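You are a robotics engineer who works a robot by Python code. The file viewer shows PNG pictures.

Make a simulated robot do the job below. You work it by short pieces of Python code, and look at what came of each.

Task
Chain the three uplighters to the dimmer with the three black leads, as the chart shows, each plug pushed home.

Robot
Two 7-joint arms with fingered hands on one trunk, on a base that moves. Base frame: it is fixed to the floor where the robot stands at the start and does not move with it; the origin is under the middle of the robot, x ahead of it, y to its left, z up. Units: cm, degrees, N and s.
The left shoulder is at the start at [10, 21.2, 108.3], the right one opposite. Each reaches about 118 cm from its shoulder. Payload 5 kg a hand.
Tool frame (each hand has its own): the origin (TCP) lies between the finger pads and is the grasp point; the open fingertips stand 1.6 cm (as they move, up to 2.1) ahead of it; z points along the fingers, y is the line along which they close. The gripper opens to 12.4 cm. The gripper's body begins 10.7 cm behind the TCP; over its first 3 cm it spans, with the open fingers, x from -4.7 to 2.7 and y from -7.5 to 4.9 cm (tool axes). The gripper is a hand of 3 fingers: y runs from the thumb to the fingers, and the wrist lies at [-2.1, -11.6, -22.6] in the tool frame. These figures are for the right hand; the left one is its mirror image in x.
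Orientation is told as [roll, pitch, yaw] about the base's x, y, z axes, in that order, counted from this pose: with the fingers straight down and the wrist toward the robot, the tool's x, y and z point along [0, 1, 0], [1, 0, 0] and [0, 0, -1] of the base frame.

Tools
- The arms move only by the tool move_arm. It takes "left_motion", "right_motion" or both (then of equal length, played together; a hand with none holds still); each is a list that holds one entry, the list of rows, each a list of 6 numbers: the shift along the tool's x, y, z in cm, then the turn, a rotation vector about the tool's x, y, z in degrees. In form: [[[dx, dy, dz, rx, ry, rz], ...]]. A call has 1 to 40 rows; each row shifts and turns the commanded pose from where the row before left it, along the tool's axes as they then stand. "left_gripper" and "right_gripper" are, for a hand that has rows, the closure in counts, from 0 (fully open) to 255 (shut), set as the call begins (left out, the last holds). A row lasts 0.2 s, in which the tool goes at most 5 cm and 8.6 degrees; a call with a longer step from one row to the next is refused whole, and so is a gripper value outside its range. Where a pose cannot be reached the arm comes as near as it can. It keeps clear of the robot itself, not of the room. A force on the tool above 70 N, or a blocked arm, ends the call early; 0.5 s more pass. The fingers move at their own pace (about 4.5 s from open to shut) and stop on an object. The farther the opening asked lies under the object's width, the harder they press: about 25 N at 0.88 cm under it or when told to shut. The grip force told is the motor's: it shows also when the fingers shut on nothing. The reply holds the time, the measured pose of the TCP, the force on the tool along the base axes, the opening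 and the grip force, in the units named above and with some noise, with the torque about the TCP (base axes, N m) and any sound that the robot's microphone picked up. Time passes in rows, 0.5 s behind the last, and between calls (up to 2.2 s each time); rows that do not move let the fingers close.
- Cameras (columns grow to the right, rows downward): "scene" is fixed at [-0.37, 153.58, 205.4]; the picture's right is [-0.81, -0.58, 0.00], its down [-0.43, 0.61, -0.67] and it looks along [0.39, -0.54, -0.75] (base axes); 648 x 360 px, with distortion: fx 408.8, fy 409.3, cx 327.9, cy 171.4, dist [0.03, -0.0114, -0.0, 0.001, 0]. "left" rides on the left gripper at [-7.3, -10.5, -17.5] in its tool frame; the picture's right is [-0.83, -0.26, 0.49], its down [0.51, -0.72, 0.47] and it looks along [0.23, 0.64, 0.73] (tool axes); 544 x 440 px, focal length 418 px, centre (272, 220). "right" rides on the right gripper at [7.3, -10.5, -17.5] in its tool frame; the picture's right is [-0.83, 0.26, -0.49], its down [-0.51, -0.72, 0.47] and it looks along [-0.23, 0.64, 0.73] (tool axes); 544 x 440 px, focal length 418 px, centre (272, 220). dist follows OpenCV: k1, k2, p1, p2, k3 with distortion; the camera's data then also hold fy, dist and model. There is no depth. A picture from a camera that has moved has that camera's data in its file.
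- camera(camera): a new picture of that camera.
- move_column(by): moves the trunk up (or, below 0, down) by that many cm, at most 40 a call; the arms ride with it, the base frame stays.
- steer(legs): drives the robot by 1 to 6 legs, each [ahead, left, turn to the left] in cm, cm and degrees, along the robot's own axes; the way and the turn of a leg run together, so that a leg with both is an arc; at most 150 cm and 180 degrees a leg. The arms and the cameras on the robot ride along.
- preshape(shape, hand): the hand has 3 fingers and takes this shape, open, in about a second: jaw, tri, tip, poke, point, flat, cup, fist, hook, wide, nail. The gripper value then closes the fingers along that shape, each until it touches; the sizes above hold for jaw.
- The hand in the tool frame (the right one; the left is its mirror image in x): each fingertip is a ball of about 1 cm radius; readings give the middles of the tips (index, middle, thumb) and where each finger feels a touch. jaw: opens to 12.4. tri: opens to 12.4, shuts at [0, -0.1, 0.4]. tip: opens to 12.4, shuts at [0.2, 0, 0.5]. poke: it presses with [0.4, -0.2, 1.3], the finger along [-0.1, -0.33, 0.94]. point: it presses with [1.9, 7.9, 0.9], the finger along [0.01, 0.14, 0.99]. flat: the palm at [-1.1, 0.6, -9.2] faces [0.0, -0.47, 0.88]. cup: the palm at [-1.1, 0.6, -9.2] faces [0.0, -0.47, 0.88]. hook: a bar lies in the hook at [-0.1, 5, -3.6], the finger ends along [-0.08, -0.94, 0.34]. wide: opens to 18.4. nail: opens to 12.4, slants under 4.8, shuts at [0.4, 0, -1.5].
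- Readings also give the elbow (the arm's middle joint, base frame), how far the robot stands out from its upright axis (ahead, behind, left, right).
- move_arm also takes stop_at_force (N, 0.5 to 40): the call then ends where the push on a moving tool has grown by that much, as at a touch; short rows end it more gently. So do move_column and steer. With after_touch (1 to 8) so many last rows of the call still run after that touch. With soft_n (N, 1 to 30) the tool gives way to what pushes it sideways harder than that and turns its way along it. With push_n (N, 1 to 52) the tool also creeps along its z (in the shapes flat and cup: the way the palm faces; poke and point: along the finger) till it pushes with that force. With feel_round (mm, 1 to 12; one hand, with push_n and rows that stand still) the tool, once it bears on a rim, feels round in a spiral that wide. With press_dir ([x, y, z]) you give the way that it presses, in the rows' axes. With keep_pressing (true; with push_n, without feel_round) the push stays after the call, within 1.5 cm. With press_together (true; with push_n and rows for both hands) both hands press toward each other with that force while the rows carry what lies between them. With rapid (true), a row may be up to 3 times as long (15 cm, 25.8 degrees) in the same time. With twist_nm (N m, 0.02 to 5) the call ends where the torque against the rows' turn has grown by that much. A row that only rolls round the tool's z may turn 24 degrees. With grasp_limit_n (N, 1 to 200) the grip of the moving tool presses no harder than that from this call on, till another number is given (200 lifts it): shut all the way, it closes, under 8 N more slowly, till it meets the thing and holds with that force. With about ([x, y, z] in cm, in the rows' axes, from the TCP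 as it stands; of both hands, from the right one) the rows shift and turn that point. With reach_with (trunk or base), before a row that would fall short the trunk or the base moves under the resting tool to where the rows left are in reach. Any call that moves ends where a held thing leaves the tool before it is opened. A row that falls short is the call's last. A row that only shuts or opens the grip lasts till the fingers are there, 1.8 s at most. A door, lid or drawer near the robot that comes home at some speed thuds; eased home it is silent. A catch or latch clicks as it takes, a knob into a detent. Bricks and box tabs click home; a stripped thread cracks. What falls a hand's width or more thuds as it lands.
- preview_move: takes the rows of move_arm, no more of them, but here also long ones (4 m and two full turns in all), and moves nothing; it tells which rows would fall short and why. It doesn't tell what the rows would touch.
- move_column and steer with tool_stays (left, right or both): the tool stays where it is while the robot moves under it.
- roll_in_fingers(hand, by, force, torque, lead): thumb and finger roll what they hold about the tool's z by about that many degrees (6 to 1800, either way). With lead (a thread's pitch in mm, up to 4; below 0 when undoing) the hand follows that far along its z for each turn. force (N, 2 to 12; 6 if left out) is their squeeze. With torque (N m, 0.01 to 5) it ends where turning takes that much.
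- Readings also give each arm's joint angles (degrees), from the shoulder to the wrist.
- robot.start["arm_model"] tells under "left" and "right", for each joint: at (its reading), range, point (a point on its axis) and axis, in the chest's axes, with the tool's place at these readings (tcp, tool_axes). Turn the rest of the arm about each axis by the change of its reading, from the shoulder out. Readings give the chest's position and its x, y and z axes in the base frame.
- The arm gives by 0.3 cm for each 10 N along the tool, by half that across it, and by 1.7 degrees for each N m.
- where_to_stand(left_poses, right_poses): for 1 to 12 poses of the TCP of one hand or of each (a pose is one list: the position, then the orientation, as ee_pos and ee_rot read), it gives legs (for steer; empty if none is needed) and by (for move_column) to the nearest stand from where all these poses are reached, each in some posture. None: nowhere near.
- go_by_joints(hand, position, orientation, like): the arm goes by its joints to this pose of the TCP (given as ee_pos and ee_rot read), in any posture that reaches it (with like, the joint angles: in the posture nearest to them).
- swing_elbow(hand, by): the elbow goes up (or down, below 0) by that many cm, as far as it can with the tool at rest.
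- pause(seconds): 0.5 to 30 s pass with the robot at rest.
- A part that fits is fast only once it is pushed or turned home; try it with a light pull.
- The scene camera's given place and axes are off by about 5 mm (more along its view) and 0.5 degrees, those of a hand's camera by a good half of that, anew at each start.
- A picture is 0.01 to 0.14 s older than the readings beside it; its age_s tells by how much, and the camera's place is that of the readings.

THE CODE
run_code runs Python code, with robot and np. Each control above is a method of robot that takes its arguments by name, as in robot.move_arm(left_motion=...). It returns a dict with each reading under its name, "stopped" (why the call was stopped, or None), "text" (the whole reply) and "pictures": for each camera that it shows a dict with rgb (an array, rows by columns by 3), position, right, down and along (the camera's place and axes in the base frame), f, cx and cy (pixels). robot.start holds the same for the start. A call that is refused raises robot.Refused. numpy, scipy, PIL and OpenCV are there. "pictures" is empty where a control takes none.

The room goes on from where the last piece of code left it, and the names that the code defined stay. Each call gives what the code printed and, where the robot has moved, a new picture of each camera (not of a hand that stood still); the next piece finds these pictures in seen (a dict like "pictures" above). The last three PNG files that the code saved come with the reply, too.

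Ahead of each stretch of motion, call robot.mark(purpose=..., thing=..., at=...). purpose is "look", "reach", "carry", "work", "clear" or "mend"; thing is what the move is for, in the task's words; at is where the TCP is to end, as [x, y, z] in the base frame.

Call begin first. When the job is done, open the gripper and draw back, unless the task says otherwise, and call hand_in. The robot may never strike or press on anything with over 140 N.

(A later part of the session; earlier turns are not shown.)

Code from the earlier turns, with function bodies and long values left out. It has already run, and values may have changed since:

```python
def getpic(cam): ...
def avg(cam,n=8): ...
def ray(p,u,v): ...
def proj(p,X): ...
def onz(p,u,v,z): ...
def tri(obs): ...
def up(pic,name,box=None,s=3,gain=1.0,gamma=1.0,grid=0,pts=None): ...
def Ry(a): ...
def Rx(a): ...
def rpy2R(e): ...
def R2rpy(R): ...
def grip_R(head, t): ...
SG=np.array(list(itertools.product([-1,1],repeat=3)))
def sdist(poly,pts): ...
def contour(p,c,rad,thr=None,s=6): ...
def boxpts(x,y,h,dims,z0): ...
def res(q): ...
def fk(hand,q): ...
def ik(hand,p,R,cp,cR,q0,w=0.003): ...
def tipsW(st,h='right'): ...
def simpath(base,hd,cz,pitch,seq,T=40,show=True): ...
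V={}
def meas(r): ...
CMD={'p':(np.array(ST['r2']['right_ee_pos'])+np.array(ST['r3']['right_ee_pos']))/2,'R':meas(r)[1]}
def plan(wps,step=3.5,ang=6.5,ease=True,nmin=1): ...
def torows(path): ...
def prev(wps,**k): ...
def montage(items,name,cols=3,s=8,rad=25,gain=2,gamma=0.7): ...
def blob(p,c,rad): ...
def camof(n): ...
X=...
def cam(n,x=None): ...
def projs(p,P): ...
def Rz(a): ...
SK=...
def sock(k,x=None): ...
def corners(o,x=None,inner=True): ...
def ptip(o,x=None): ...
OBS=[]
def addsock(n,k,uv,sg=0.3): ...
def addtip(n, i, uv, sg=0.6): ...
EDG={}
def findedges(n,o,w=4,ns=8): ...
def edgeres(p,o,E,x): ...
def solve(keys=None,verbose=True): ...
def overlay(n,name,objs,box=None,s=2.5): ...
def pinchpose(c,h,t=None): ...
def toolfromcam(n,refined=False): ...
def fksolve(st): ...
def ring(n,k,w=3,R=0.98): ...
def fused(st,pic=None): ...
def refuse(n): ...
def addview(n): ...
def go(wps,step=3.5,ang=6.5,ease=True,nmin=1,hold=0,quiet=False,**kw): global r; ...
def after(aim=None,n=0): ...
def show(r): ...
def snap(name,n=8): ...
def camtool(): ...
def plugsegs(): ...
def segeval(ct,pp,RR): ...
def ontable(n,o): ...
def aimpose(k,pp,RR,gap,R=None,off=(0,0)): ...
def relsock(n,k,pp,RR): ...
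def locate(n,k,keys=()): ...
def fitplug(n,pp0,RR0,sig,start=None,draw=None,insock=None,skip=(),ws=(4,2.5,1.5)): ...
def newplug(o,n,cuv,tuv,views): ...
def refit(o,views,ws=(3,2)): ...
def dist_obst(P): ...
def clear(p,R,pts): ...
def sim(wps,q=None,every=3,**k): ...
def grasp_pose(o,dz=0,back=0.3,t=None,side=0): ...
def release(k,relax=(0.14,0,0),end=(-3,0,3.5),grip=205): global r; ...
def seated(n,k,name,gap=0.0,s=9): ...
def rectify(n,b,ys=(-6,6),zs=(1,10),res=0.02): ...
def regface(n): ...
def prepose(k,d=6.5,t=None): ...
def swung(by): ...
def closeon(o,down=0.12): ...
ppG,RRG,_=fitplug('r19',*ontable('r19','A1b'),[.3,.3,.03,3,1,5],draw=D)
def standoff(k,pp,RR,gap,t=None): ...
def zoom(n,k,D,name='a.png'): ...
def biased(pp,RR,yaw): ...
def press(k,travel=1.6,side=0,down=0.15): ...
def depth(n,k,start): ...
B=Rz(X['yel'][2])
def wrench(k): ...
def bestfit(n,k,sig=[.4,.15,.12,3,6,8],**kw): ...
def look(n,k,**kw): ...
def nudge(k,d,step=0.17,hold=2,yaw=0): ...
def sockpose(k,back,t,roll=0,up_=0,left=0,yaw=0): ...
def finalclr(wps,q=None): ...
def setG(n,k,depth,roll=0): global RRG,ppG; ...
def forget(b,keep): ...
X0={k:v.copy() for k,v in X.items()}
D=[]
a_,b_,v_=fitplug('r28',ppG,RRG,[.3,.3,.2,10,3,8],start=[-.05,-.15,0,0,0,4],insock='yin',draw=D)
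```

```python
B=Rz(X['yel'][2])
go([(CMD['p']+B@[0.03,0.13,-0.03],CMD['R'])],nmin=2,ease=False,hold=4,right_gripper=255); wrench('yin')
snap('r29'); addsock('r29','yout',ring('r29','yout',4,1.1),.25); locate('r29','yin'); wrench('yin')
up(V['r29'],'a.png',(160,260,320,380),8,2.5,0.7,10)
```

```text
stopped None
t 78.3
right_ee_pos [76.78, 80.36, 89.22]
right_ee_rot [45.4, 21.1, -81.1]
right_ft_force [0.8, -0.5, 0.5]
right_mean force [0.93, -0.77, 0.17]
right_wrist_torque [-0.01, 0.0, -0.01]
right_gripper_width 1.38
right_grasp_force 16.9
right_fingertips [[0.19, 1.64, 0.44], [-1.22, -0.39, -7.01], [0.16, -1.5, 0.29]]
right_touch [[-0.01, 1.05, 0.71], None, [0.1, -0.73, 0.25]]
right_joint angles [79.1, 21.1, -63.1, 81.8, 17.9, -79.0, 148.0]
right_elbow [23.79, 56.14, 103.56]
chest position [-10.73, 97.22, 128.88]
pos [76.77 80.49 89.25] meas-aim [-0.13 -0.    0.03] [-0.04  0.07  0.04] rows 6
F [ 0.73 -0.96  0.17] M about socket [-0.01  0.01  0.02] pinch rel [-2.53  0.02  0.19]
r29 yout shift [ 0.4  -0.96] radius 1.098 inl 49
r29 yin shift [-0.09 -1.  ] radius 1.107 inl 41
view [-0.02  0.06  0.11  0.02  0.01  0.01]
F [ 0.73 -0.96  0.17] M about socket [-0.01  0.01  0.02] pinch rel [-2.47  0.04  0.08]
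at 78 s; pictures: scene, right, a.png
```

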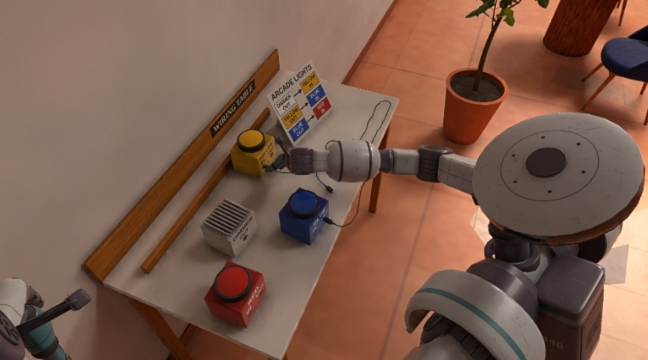

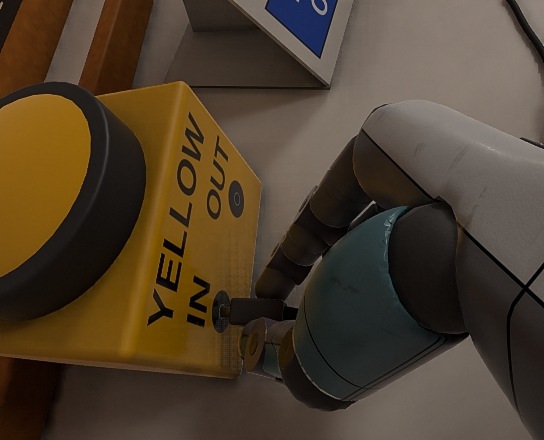

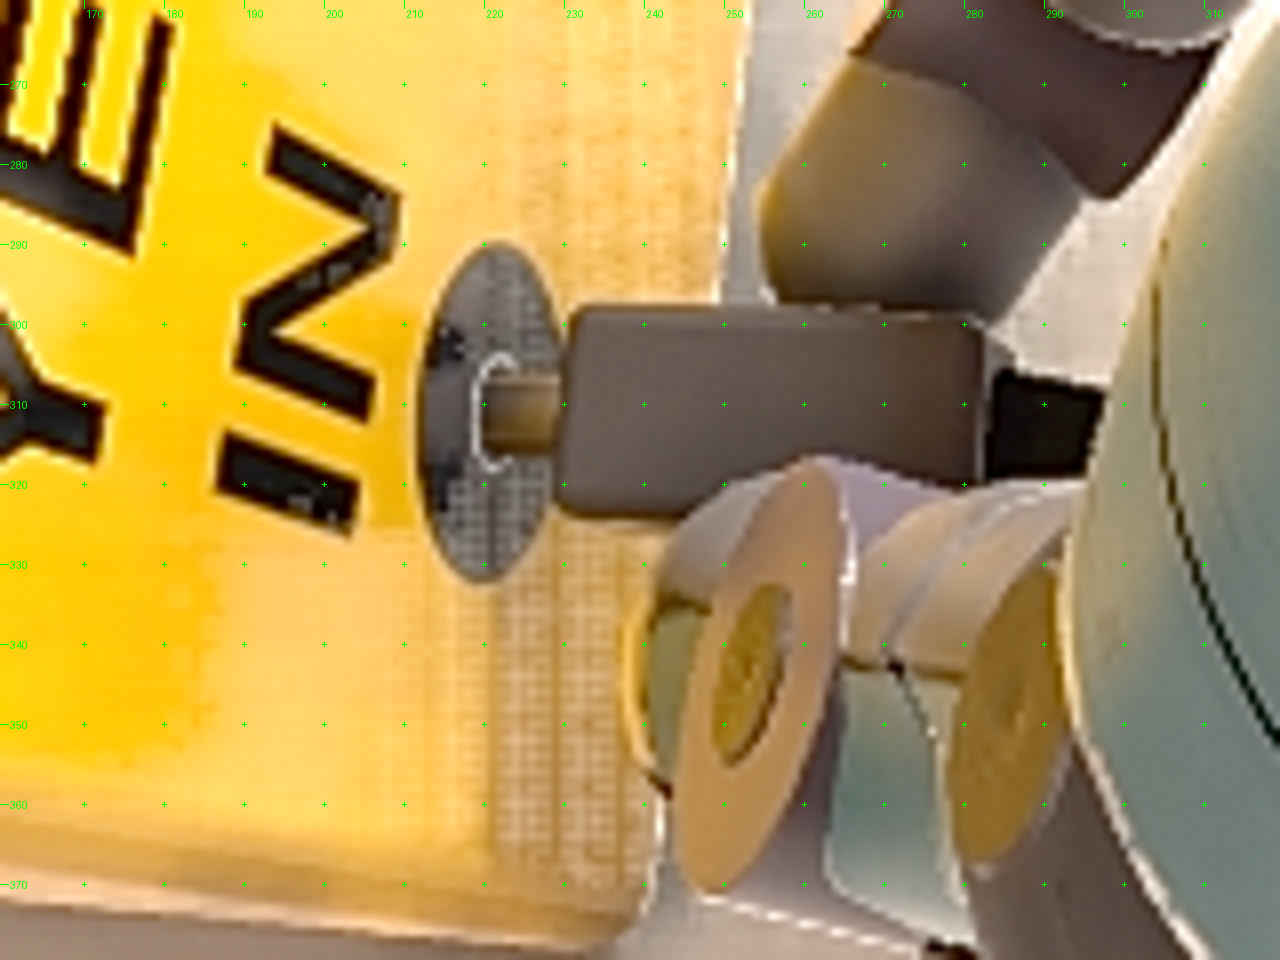

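```python
def press(k,travel=1.6,side=0,down=0.15,lim=28,step=0.2):
    B=Rz(X[SK[k][0]][2]); go([(CMD['p']+B@[travel,side,-down],CMD['R'])],step=step,ease=False,stop_at_force=lim); wrench(k)
robot.mark(purpose='work',thing='plug into the yellow uplighter IN',at=[float(a) for a in CMD['p']+B@[0.6,0,0]])
press('yin',1.45,0.17,0.0)
snap('r30'); addsock('r30','yout',ring('r30','yout',4,1.1),.25); findedges('r30','yel',3,12); solve(['vr30']); CMD['p'],CMD['R']=toolfromcam('r30',True); wrench('yin')
seated('r30','yin','a.png',0.13)
```

```text
stopped None
t 80.3
right_ee_pos [77.72, 80.5, 89.59]
right_ee_rot [45.3, 21.1, -81.7]
right_ft_force [-16.1, -8.7, 5.8]
right_wrist_torque [-0.04, 0.05, -0.17]
right_gripper_width 1.28
right_grasp_force 25.4
right_fingertips [[0.58, 1.35, 0.51], [-1.19, -0.32, -7.09], [-0.7, -1.12, 0.1]]
right_touch [[0.31, 0.91, 0.64], None, [-0.48, -0.43, 0.2]]
right_joint angles [80.1, 20.1, -63.6, 79.6, 18.4, -78.6, 148.0]
right_elbow [24.47, 56.71, 104.18]
chest position [-11.05, 97.05, 128.93]
pos [77.64 80.53 89.57] meas-aim [-0.56 -0.47  0.42] [-0.02  0.13 -0.47] rows 8
F [-17.63  -4.89   5.8 ] M about socket [-0.    0.07 -0.08] pinch rel [-1.67 -0.13  0.5 ]
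r30 yout shift [-0.64 -0.03] radius 1.105 inl 49
F [-17.63  -4.89   5.8 ] M about socket [-0.    0.08 -0.08] pinch rel [-1.7  -0.13  0.47]
at 80 s; pictures: scene, right, a.png
```

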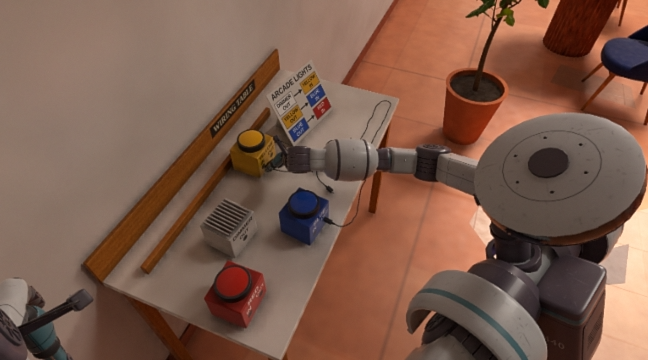

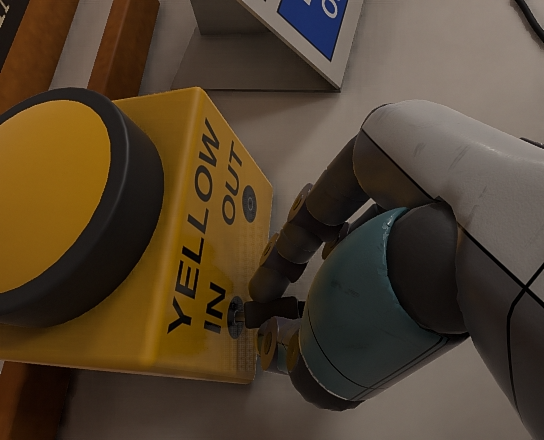

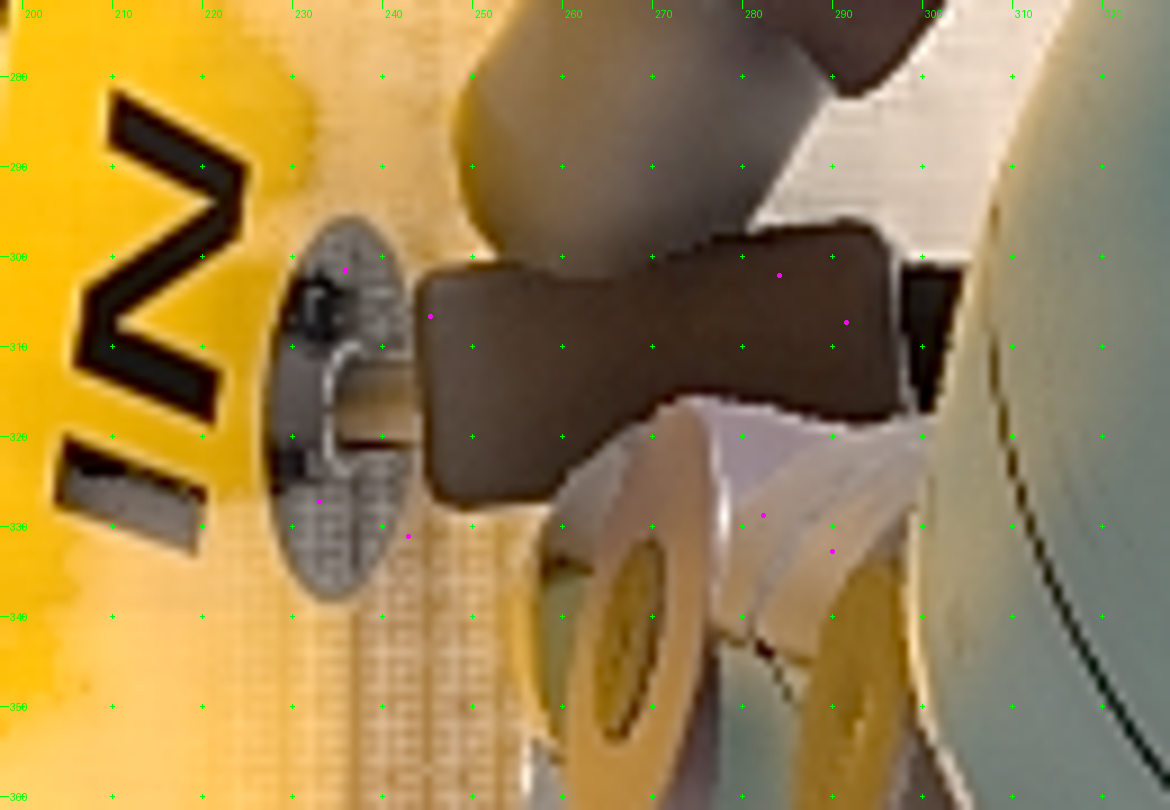

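```python
nudge('yin',[0.05,0.55,0.32],step=0.13)
def reloc(n,k='yin',k2='yout'):
    snap(n); 
    if k2: addsock(n,k2,ring(n,k2,4,1.1),.25)
    findedges(n,SK[k][0],3,12); solve(['v'+n]); CMD['p'],CMD['R']=toolfromcam(n,True); print(X['v'+n]); wrench(k); seated(n,k,'a.png',0.13)
reloc('r31')
```

```text
stopped None
t 81.8
right_ee_pos [77.72, 80.79, 89.64]
right_ee_rot [45.1, 20.9, -81.9]
right_ft_force [-11.8, -10.5, 1.0]
right_mean force [-11.68, -10.46, 1.7]
right_wrist_torque [-0.05, 0.06, -0.24]
right_gripper_width 1.27
right_grasp_force 25.2
right_fingertips [[0.61, 1.4, 0.41], [-1.19, -0.32, -7.09], [-0.7, -1.12, 0.1]]
right_touch [[0.29, 0.91, 0.63], None, [-0.61, -0.26, 0.22]]
right_joint angles [80.3, 19.7, -63.5, 79.4, 18.2, -79.2, 148.0]
right_elbow [25.01, 57.2, 104.05]
chest position [-10.88, 97.21, 128.85]
pos [77.78 80.86 89.68] meas-aim [ 0.24 -0.21 -0.17] [-0.17  0.09 -0.29] rows 7
F [-13.72  -7.59   1.7 ] M about socket [ 0.02  0.   -0.06] pinch rel [-1.46  0.16  0.61]
r31 yout shift [-2.1   3.28] radius 1.111 inl 43
[ 0.08 -0.12 -0.01  0.09  0.06 -0.06]
F [-13.72  -7.59   1.7 ] M about socket [ 0.02 -0.   -0.07] pinch rel [-1.57  0.01  0.64]
at 82 s; pictures: scene, a.png
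```

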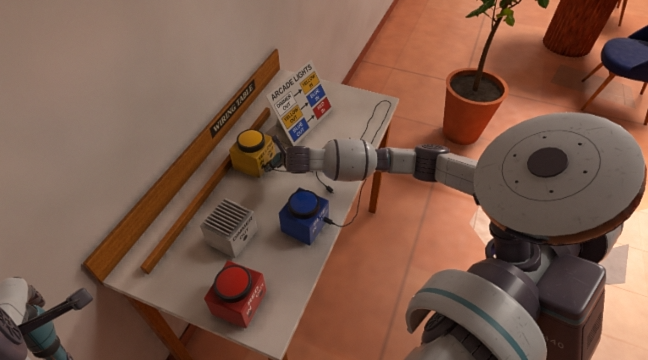

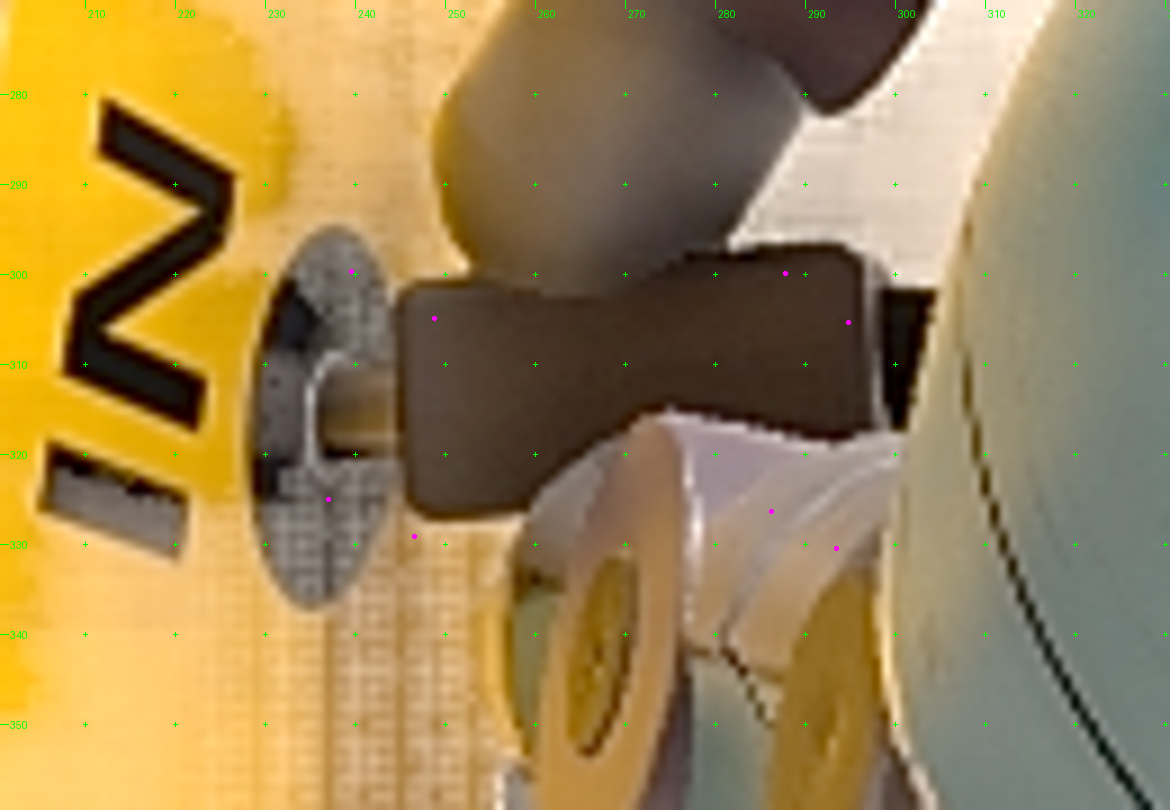

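```python
robot.mark(purpose='mend',thing='grip on the plug in the yellow uplighter IN',at=[float(a) for a in sockpose('yin',4.0,47,20)[0]])
nudge('yin',[-0.85,-0.45,-0.1],step=0.3,hold=0)
p1=CMD['p']+B@[-0.15,-0.05,0]; p2=CMD['p']+B@[-2.0,-0.05,-0.2]
path=[(p1,CMD['R'])]*4+[(p1+(p2-p1)*s,CMD['R']) for s in(.2,.5,.8,1)]
r=robot.move_arm(right_motion=[torows(path)],right_gripper=205); after(path[-1])
snap('r32')
def refitbox(b,n,ks):
    forget(b,[]); old=X[b].copy()
    for i in range(3):
        forget(b,[])
        for k in ks: addsock(n,k,ring(n,k,6 if i==0 else 3,1.1),.25)
        findedges(n,b,5 if i==0 else 3,12); solve([b,'v'+n],False)
    print(b,X[b],'moved',X[b]-old,'total',X[b]-X0[b]); CMD['p'],CMD['R']=toolfromcam(n,True)
refitbox('yel','r32',['yin','yout']); wrench('yin'); seated('r32','yin','a.png',0.6); overlay('r32','b.png',['yel'],s=2)
```

```text
stopped None
t 83.1
right_ee_pos [77.71, 80.8, 89.62]
right_ee_rot [45.6, 21.0, -81.4]
right_ft_force [0.0, -3.7, 1.9]
right_wrist_torque [-0.02, -0.03, -0.13]
right_gripper_width 1.25
right_grasp_force 25.7
right_fingertips [[0.63, 1.42, 0.48], [-1.19, -0.32, -7.09], [-0.42, -1.08, 0.12]]
right_touch [[0.34, 0.87, 0.55], None, [-0.49, -0.39, 0.32]]
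right_joint angles [79.9, 20.2, -63.3, 80.3, 18.1, -78.9, 148.0]
right_elbow [24.37, 56.48, 103.77]
chest position [-10.8, 97.26, 128.79]
pos [77.6  80.85 89.57] meas-aim [ 0.63  0.78 -0.03] [ 0.29 -0.36  0.41] rows 4
F [-0.83 -3.61  1.9 ] M about socket [ 0.    0.01 -0.05] pinch rel [-1.63  0.19  0.51]
stopped None
t 85.1
right_ee_pos [75.63, 80.42, 89.15]
right_ee_rot [45.5, 21.1, -81.1]
right_ft_force [-0.5, 0.4, -0.2]
right_wrist_torque [0.01, 0.01, 0.0]
right_gripper_width 2.51
right_grasp_force 0.0
right_fingertips [[0.12, 2.13, 0.49], [-1.23, -0.53, -5.74], [0.0, -2.35, 0.32]]
right_joint angles [78.2, 22.1, -62.9, 84.1, 17.6, -80.0, 148.5]
right_elbow [23.06, 55.46, 103.37]
chest position [-10.81, 97.31, 128.79]
pos [75.55 80.5  89.09] meas-aim [-0.11  0.14 -0.28] [0.07 0.04 0.32] rows 0
r32 yin shift [-4.93  3.71] radius 1.088 inl 37
r32 yout shift [-0.91  3.28] radius 1.107 inl 46
r32 yin shift [ 0.19 -0.65] radius 1.097 inl 41
r32 yout shift [ 0.43 -0.07] radius 1.090 inl 49
r32 yin shift [-0.14 -0.27] radius 1.099 inl 41
r32 yout shift [0.39 0.14] radius 1.093 inl 49
yel [80.61 78.11 11.44] moved [ 0.09  0.21 -1.44] total [ 0.11  0.42 -1.51]
F [-0.41  0.49 -0.2 ] M about socket [ 0.01 -0.   -0.02] pinch rel [-3.93  0.    0.02]
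at 85 s; pictures: scene, right, a.png, b.png
```

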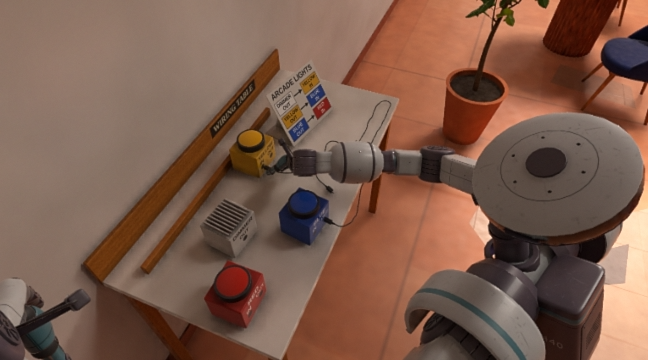

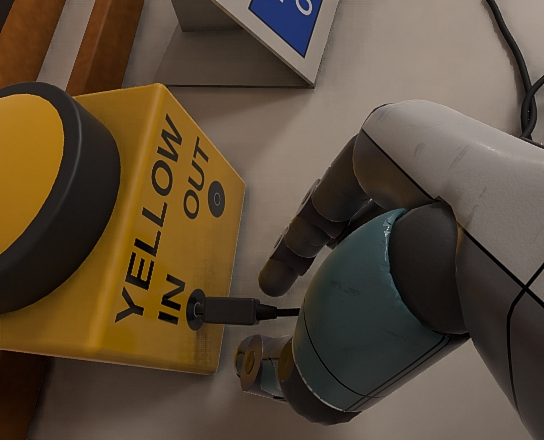

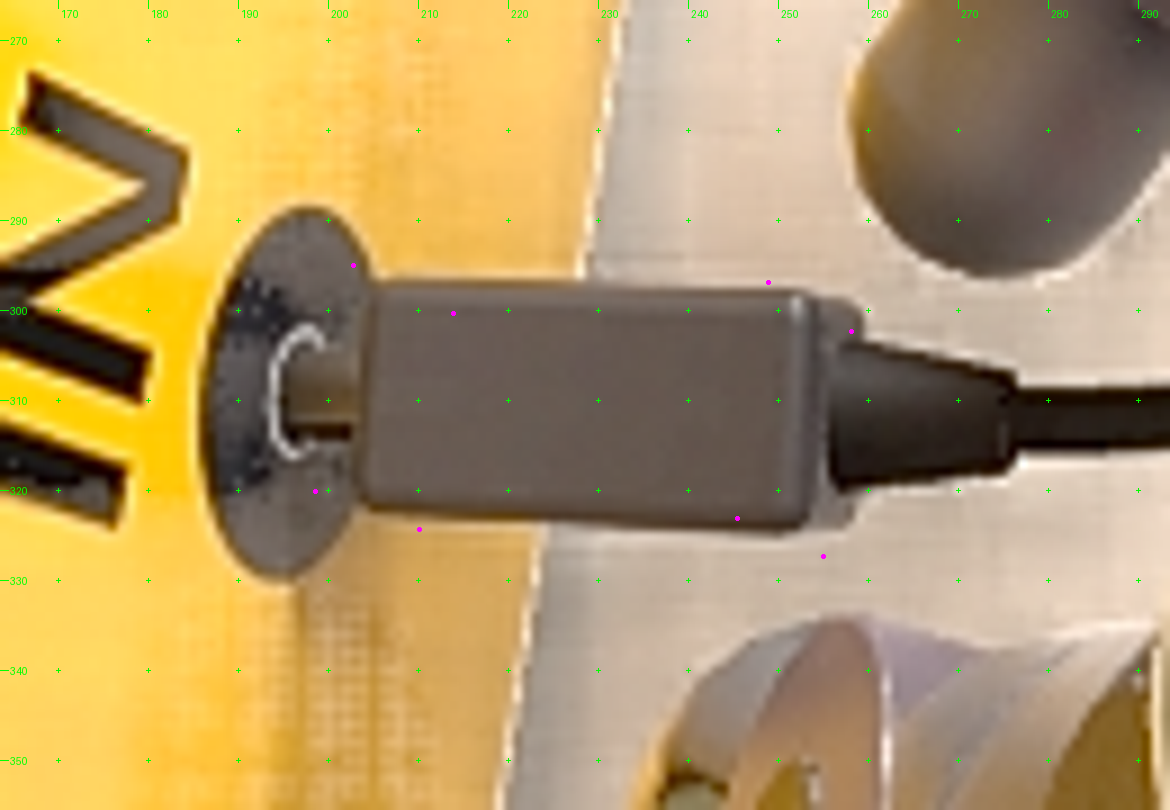

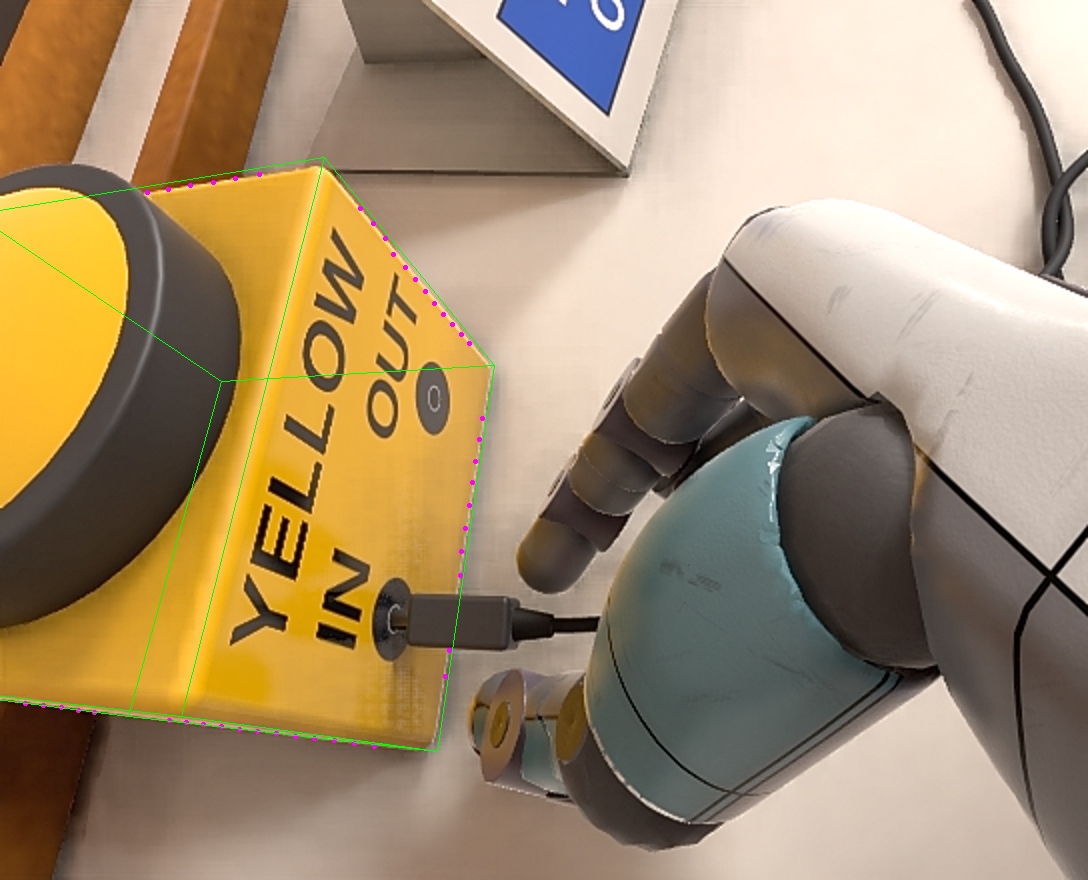

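```python
B=Rz(X['yel'][2])
go([(CMD['p']+B@[-0.25,0.0,0.0],CMD['R'])],nmin=2,ease=False,hold=5,right_gripper=255,grasp_limit_n=8); wrench('yin')
reloc('r33')
```

```text
stopped None
t 87.0
right_ee_pos [75.32, 80.38, 89.24]
right_ee_rot [45.4, 21.0, -81.0]
right_ft_force [-0.4, -0.1, 0.0]
right_mean force [-0.44, -0.07, 0.09]
right_wrist_torque [-0.01, 0.0, 0.0]
right_gripper_width 0.52
right_grasp_force 3.5
right_fingertips [[0.31, 1.33, 0.5], [-1.14, -0.6, -6.12], [-0.01, -0.98, 0.29]]
right_touch [[0.21, 0.6, 0.8], None, [0.2, -0.18, 0.72]]
right_joint angles [78.6, 22.5, -63.7, 84.7, 18.0, -80.1, 149.1]
right_elbow [23.23, 54.96, 103.63]
chest position [-10.79, 97.3, 128.79]
pos [75.35 80.52 89.21] meas-aim [0.05 0.09 0.12] [-0.01  0.    0.08] rows 7
F [-0.45  0.02  0.09] M about socket [-0.01  0.   -0.  ] pinch rel [-4.12  0.08  0.14]
r33 yout shift [-1.17  0.32] radius 1.096 inl 49
[ 0.04 -0.01  0.07  0.04  0.07 -0.02]
F [-0.45  0.02  0.09] M about socket [-0.01  0.01 -0.  ] pinch rel [-4.15  0.02  0.07]
at 87 s; pictures: scene, right, a.png
```

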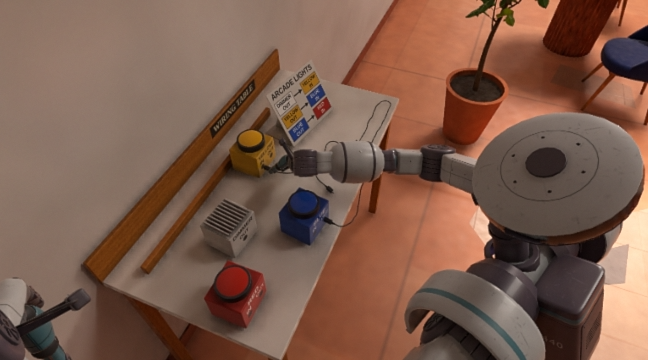

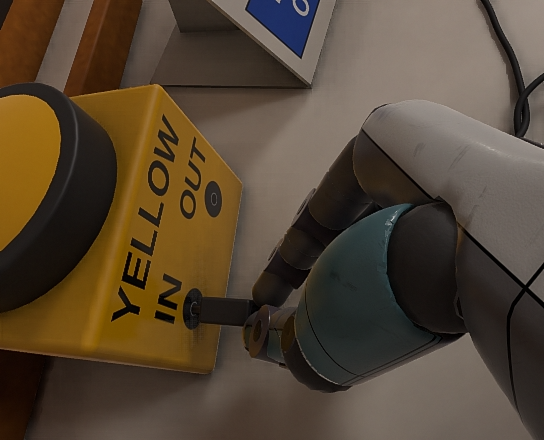

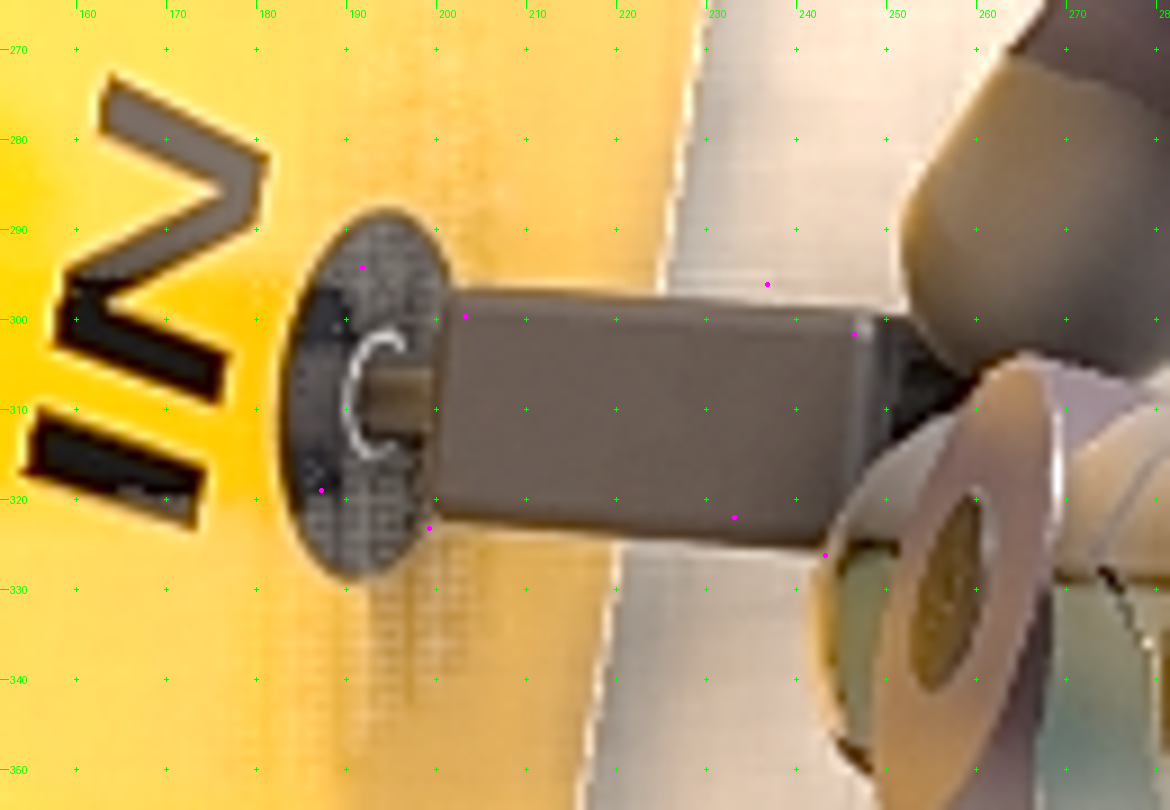

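```python
robot.mark(purpose='work',thing='plug into the yellow uplighter IN',at=[float(a) for a in CMD['p']+B@[0.9,0,0]])
nudge('yin',[0.95,0.17,-0.17],step=0.2,hold=2)
reloc('r34')
```

```text
stopped None
t 88.5
right_ee_pos [75.68, 80.48, 89.05]
right_ee_rot [45.1, 21.1, -81.4]
right_ft_force [-14.0, -4.4, -0.1]
right_mean force [-14.83, -4.7, 0.31]
right_wrist_torque [-0.02, 0.13, -0.07]
right_gripper_width 0.29
right_grasp_force 5.2
right_fingertips [[0.31, 1.33, 0.5], [-1.25, -0.37, -6.59], [-0.2, -0.79, 0.23]]
right_touch [[0.48, 0.83, 1.01], None, [0.16, -0.55, 0.75]]
right_joint angles [78.7, 21.8, -63.5, 83.4, 18.0, -80.0, 148.7]
right_elbow [23.59, 55.33, 103.26]
chest position [-10.84, 97.26, 128.96]
pos [75.7  80.53 89.11] meas-aim [-0.53 -0.28  0.15] [-0.    0.23 -0.23] rows 7
F [-15.47  -1.66   0.31] M about socket [0.01 0.12 0.01] pinch rel [-3.78  0.02  0.04]
r34 yout shift [-2.    0.14] radius 1.099 inl 49
[ 0.07  0.    0.09  0.03  0.09 -0.02]
F [-15.47  -1.66   0.31] M about socket [0.01 0.13 0.  ] pinch rel [-3.85 -0.04 -0.07]
at 89 s; pictures: scene, right, a.png
```

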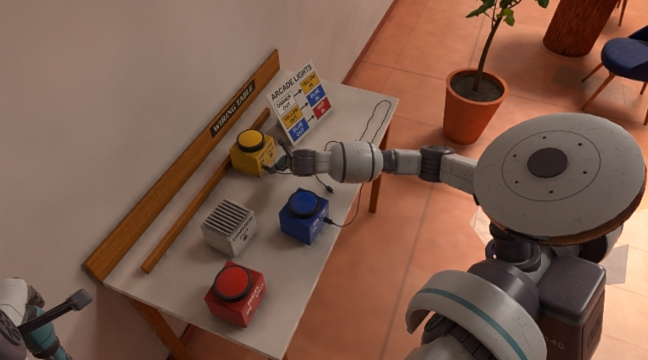

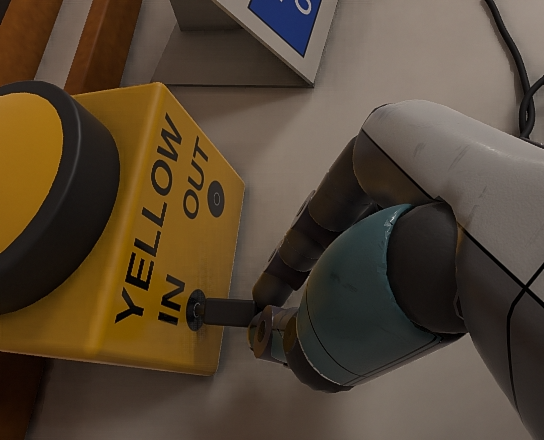

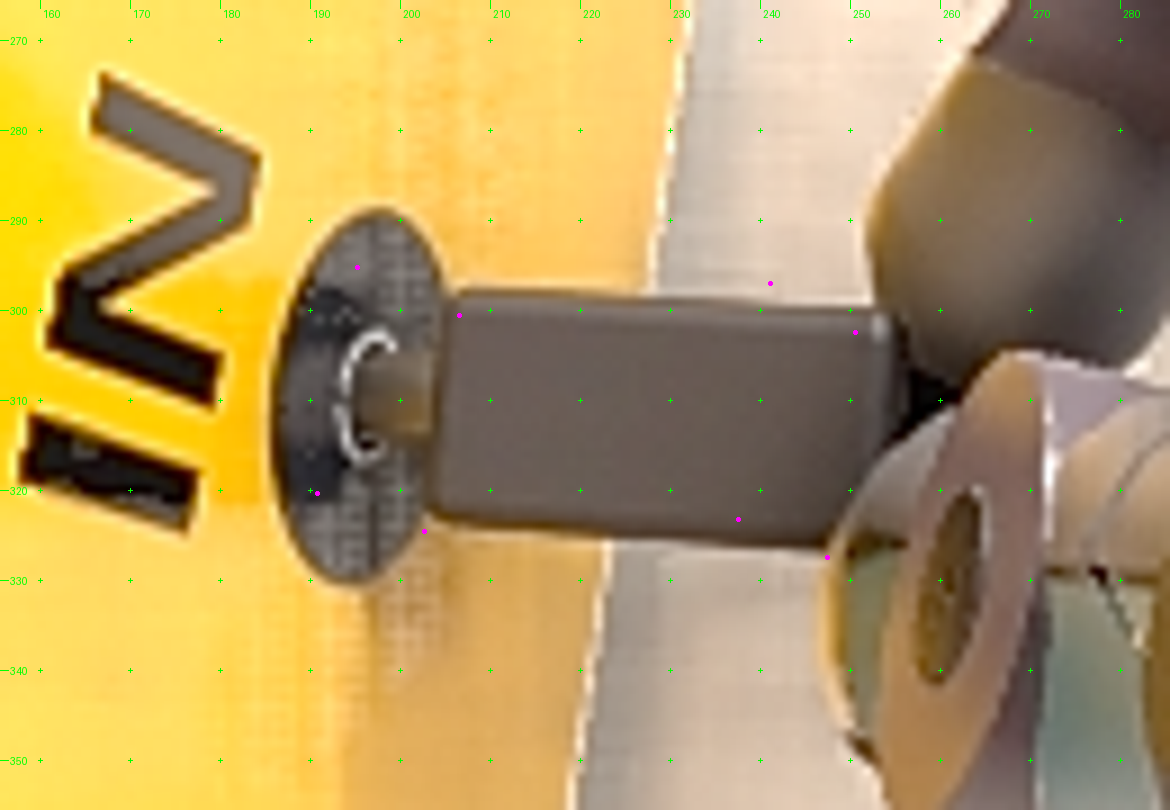

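```python
nudge('yin',[0.15,0.0,0.45],step=0.1,hold=2)
reloc('r35')
```

```text
stopped None
t 90.0
right_ee_pos [76.07, 80.6, 89.51]
right_ee_rot [45.2, 21.1, -81.2]
right_ft_force [-2.8, -0.7, 0.6]
right_mean force [-2.51, -0.28, -0.26]
right_wrist_torque [-0.03, 0.03, 0.0]
right_gripper_width 0.27
right_grasp_force 5.1
right_fingertips [[0.31, 1.33, 0.5], [-1.25, -0.37, -6.59], [-0.09, -0.91, 0.33]]
right_touch [[0.27, 0.64, 0.96], None, [-0.06, -0.21, 0.79]]
right_joint angles [79.1, 21.5, -63.3, 83.0, 18.1, -79.9, 148.4]
right_elbow [23.63, 56.17, 103.59]
chest position [-10.74, 97.25, 128.73]
pos [76.18 80.67 89.46] meas-aim [0.39 0.19 0.02] [ 0.1  -0.22  0.16] rows 7
F [-2.52  0.22 -0.26] M about socket [-0.02  0.01 -0.01] pinch rel [-3.28  0.07  0.4 ]
r35 yout shift [-2.19 -1.57] radius 1.005 inl 21
[ 0.08  0.06  0.05 -0.04  0.08  0.03]
F [-2.52  0.22 -0.26] M about socket [-0.02  0.01 -0.01] pinch rel [-3.36  0.11  0.3 ]
at 90 s; pictures: scene, right, a.png
```

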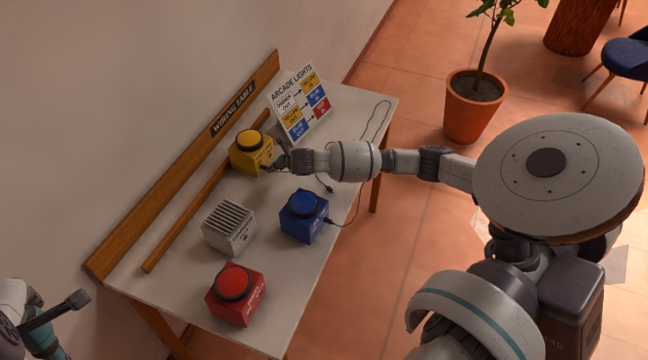

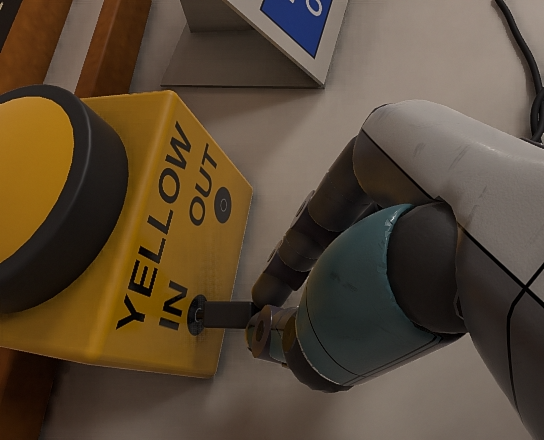

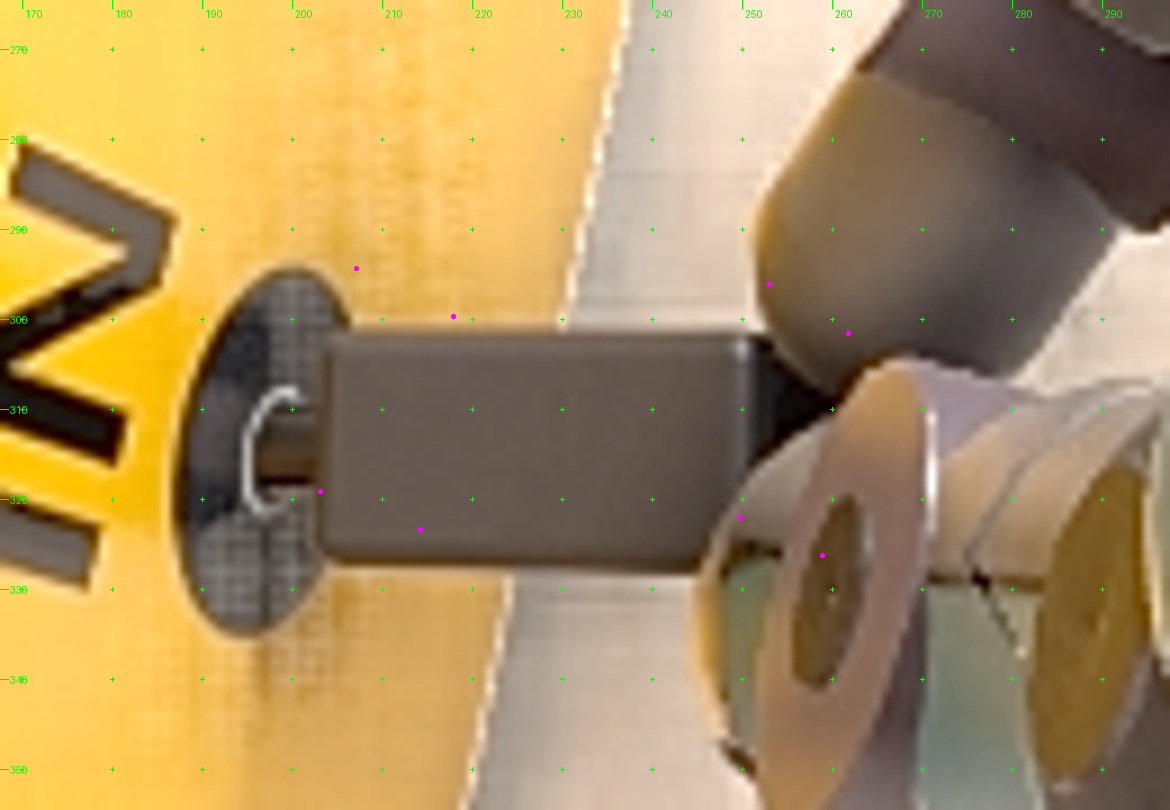

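```python
forget('yel',[]); X['vr35']=np.zeros(6); addsock('r35','yin',(197.3,314.7)); addsock('r35','yout',(222.7,204.5)); solve(['yel'])
refitbox('yel','r35',['yin','yout']); print(X['vr35']); wrench('yin'); seated('r35','yin','a.png',0.55); overlay('r35','b.png',['yel'],s=2.5)
up(V['r20'],'c.png',(0,0,300,440),3,2.2,0.7,20)
for uv in[(130,250),(60,200)]: pass
# rail foot in r2 and r8
for n,uv in[('r2',(10,197)),('r2',(150,225)),('r2',(320,255)),('r8',(170,27)),('r8',(270,25)),('r8',(450,22))]:
    P=onz(cam(n),*uv,85); print(n,P,(P-[*X['yel'][:2],85])@Rz(X['yel'][2]))
```

```text
yel [81.1  78.51  7.61] +- [0.01 0.01 0.24]
r35 yin shift [ 0.46 -0.09] radius 1.101 inl 39
r35 yout shift [-0.14  0.17] radius 1.095 inl 49
r35 yin shift [-0.11 -0.55] radius 1.099 inl 39
r35 yout shift [0.37 0.09] radius 1.095 inl 49
r35 yin shift [-0.09 -0.55] radius 1.099 inl 39
r35 yout shift [0.37 0.09] radius 1.095 inl 49
yel [81.05 78.53  8.22] moved [-0.05  0.03  0.61] total [ 0.55  0.84 -4.73]
[ 0.01  0.01  0.03 -0.02  0.03 -0.01]
F [-2.52  0.08 -0.26] M about socket [-0.02  0.01 -0.02] pinch rel [-3.96 -0.47  0.36]
r2 [ 86.12 115.89  85.  ] [10.36 36.24  0.  ]
r2 [90.85 94.29 85.  ] [11.95 14.19  0.  ]
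r2 [99.98 57.33 85.  ] [ 15.71 -23.7    0.  ]
r8 [ 87.25 108.7   85.  ] [10.45 28.97  0.  ]
r8 [90.97 93.43 85.  ] [11.95 13.32  0.  ]
r8 [96.35 70.58 85.  ] [ 14.01 -10.06   0.  ]
at 90 s; pictures: a.png, b.png, c.png
```

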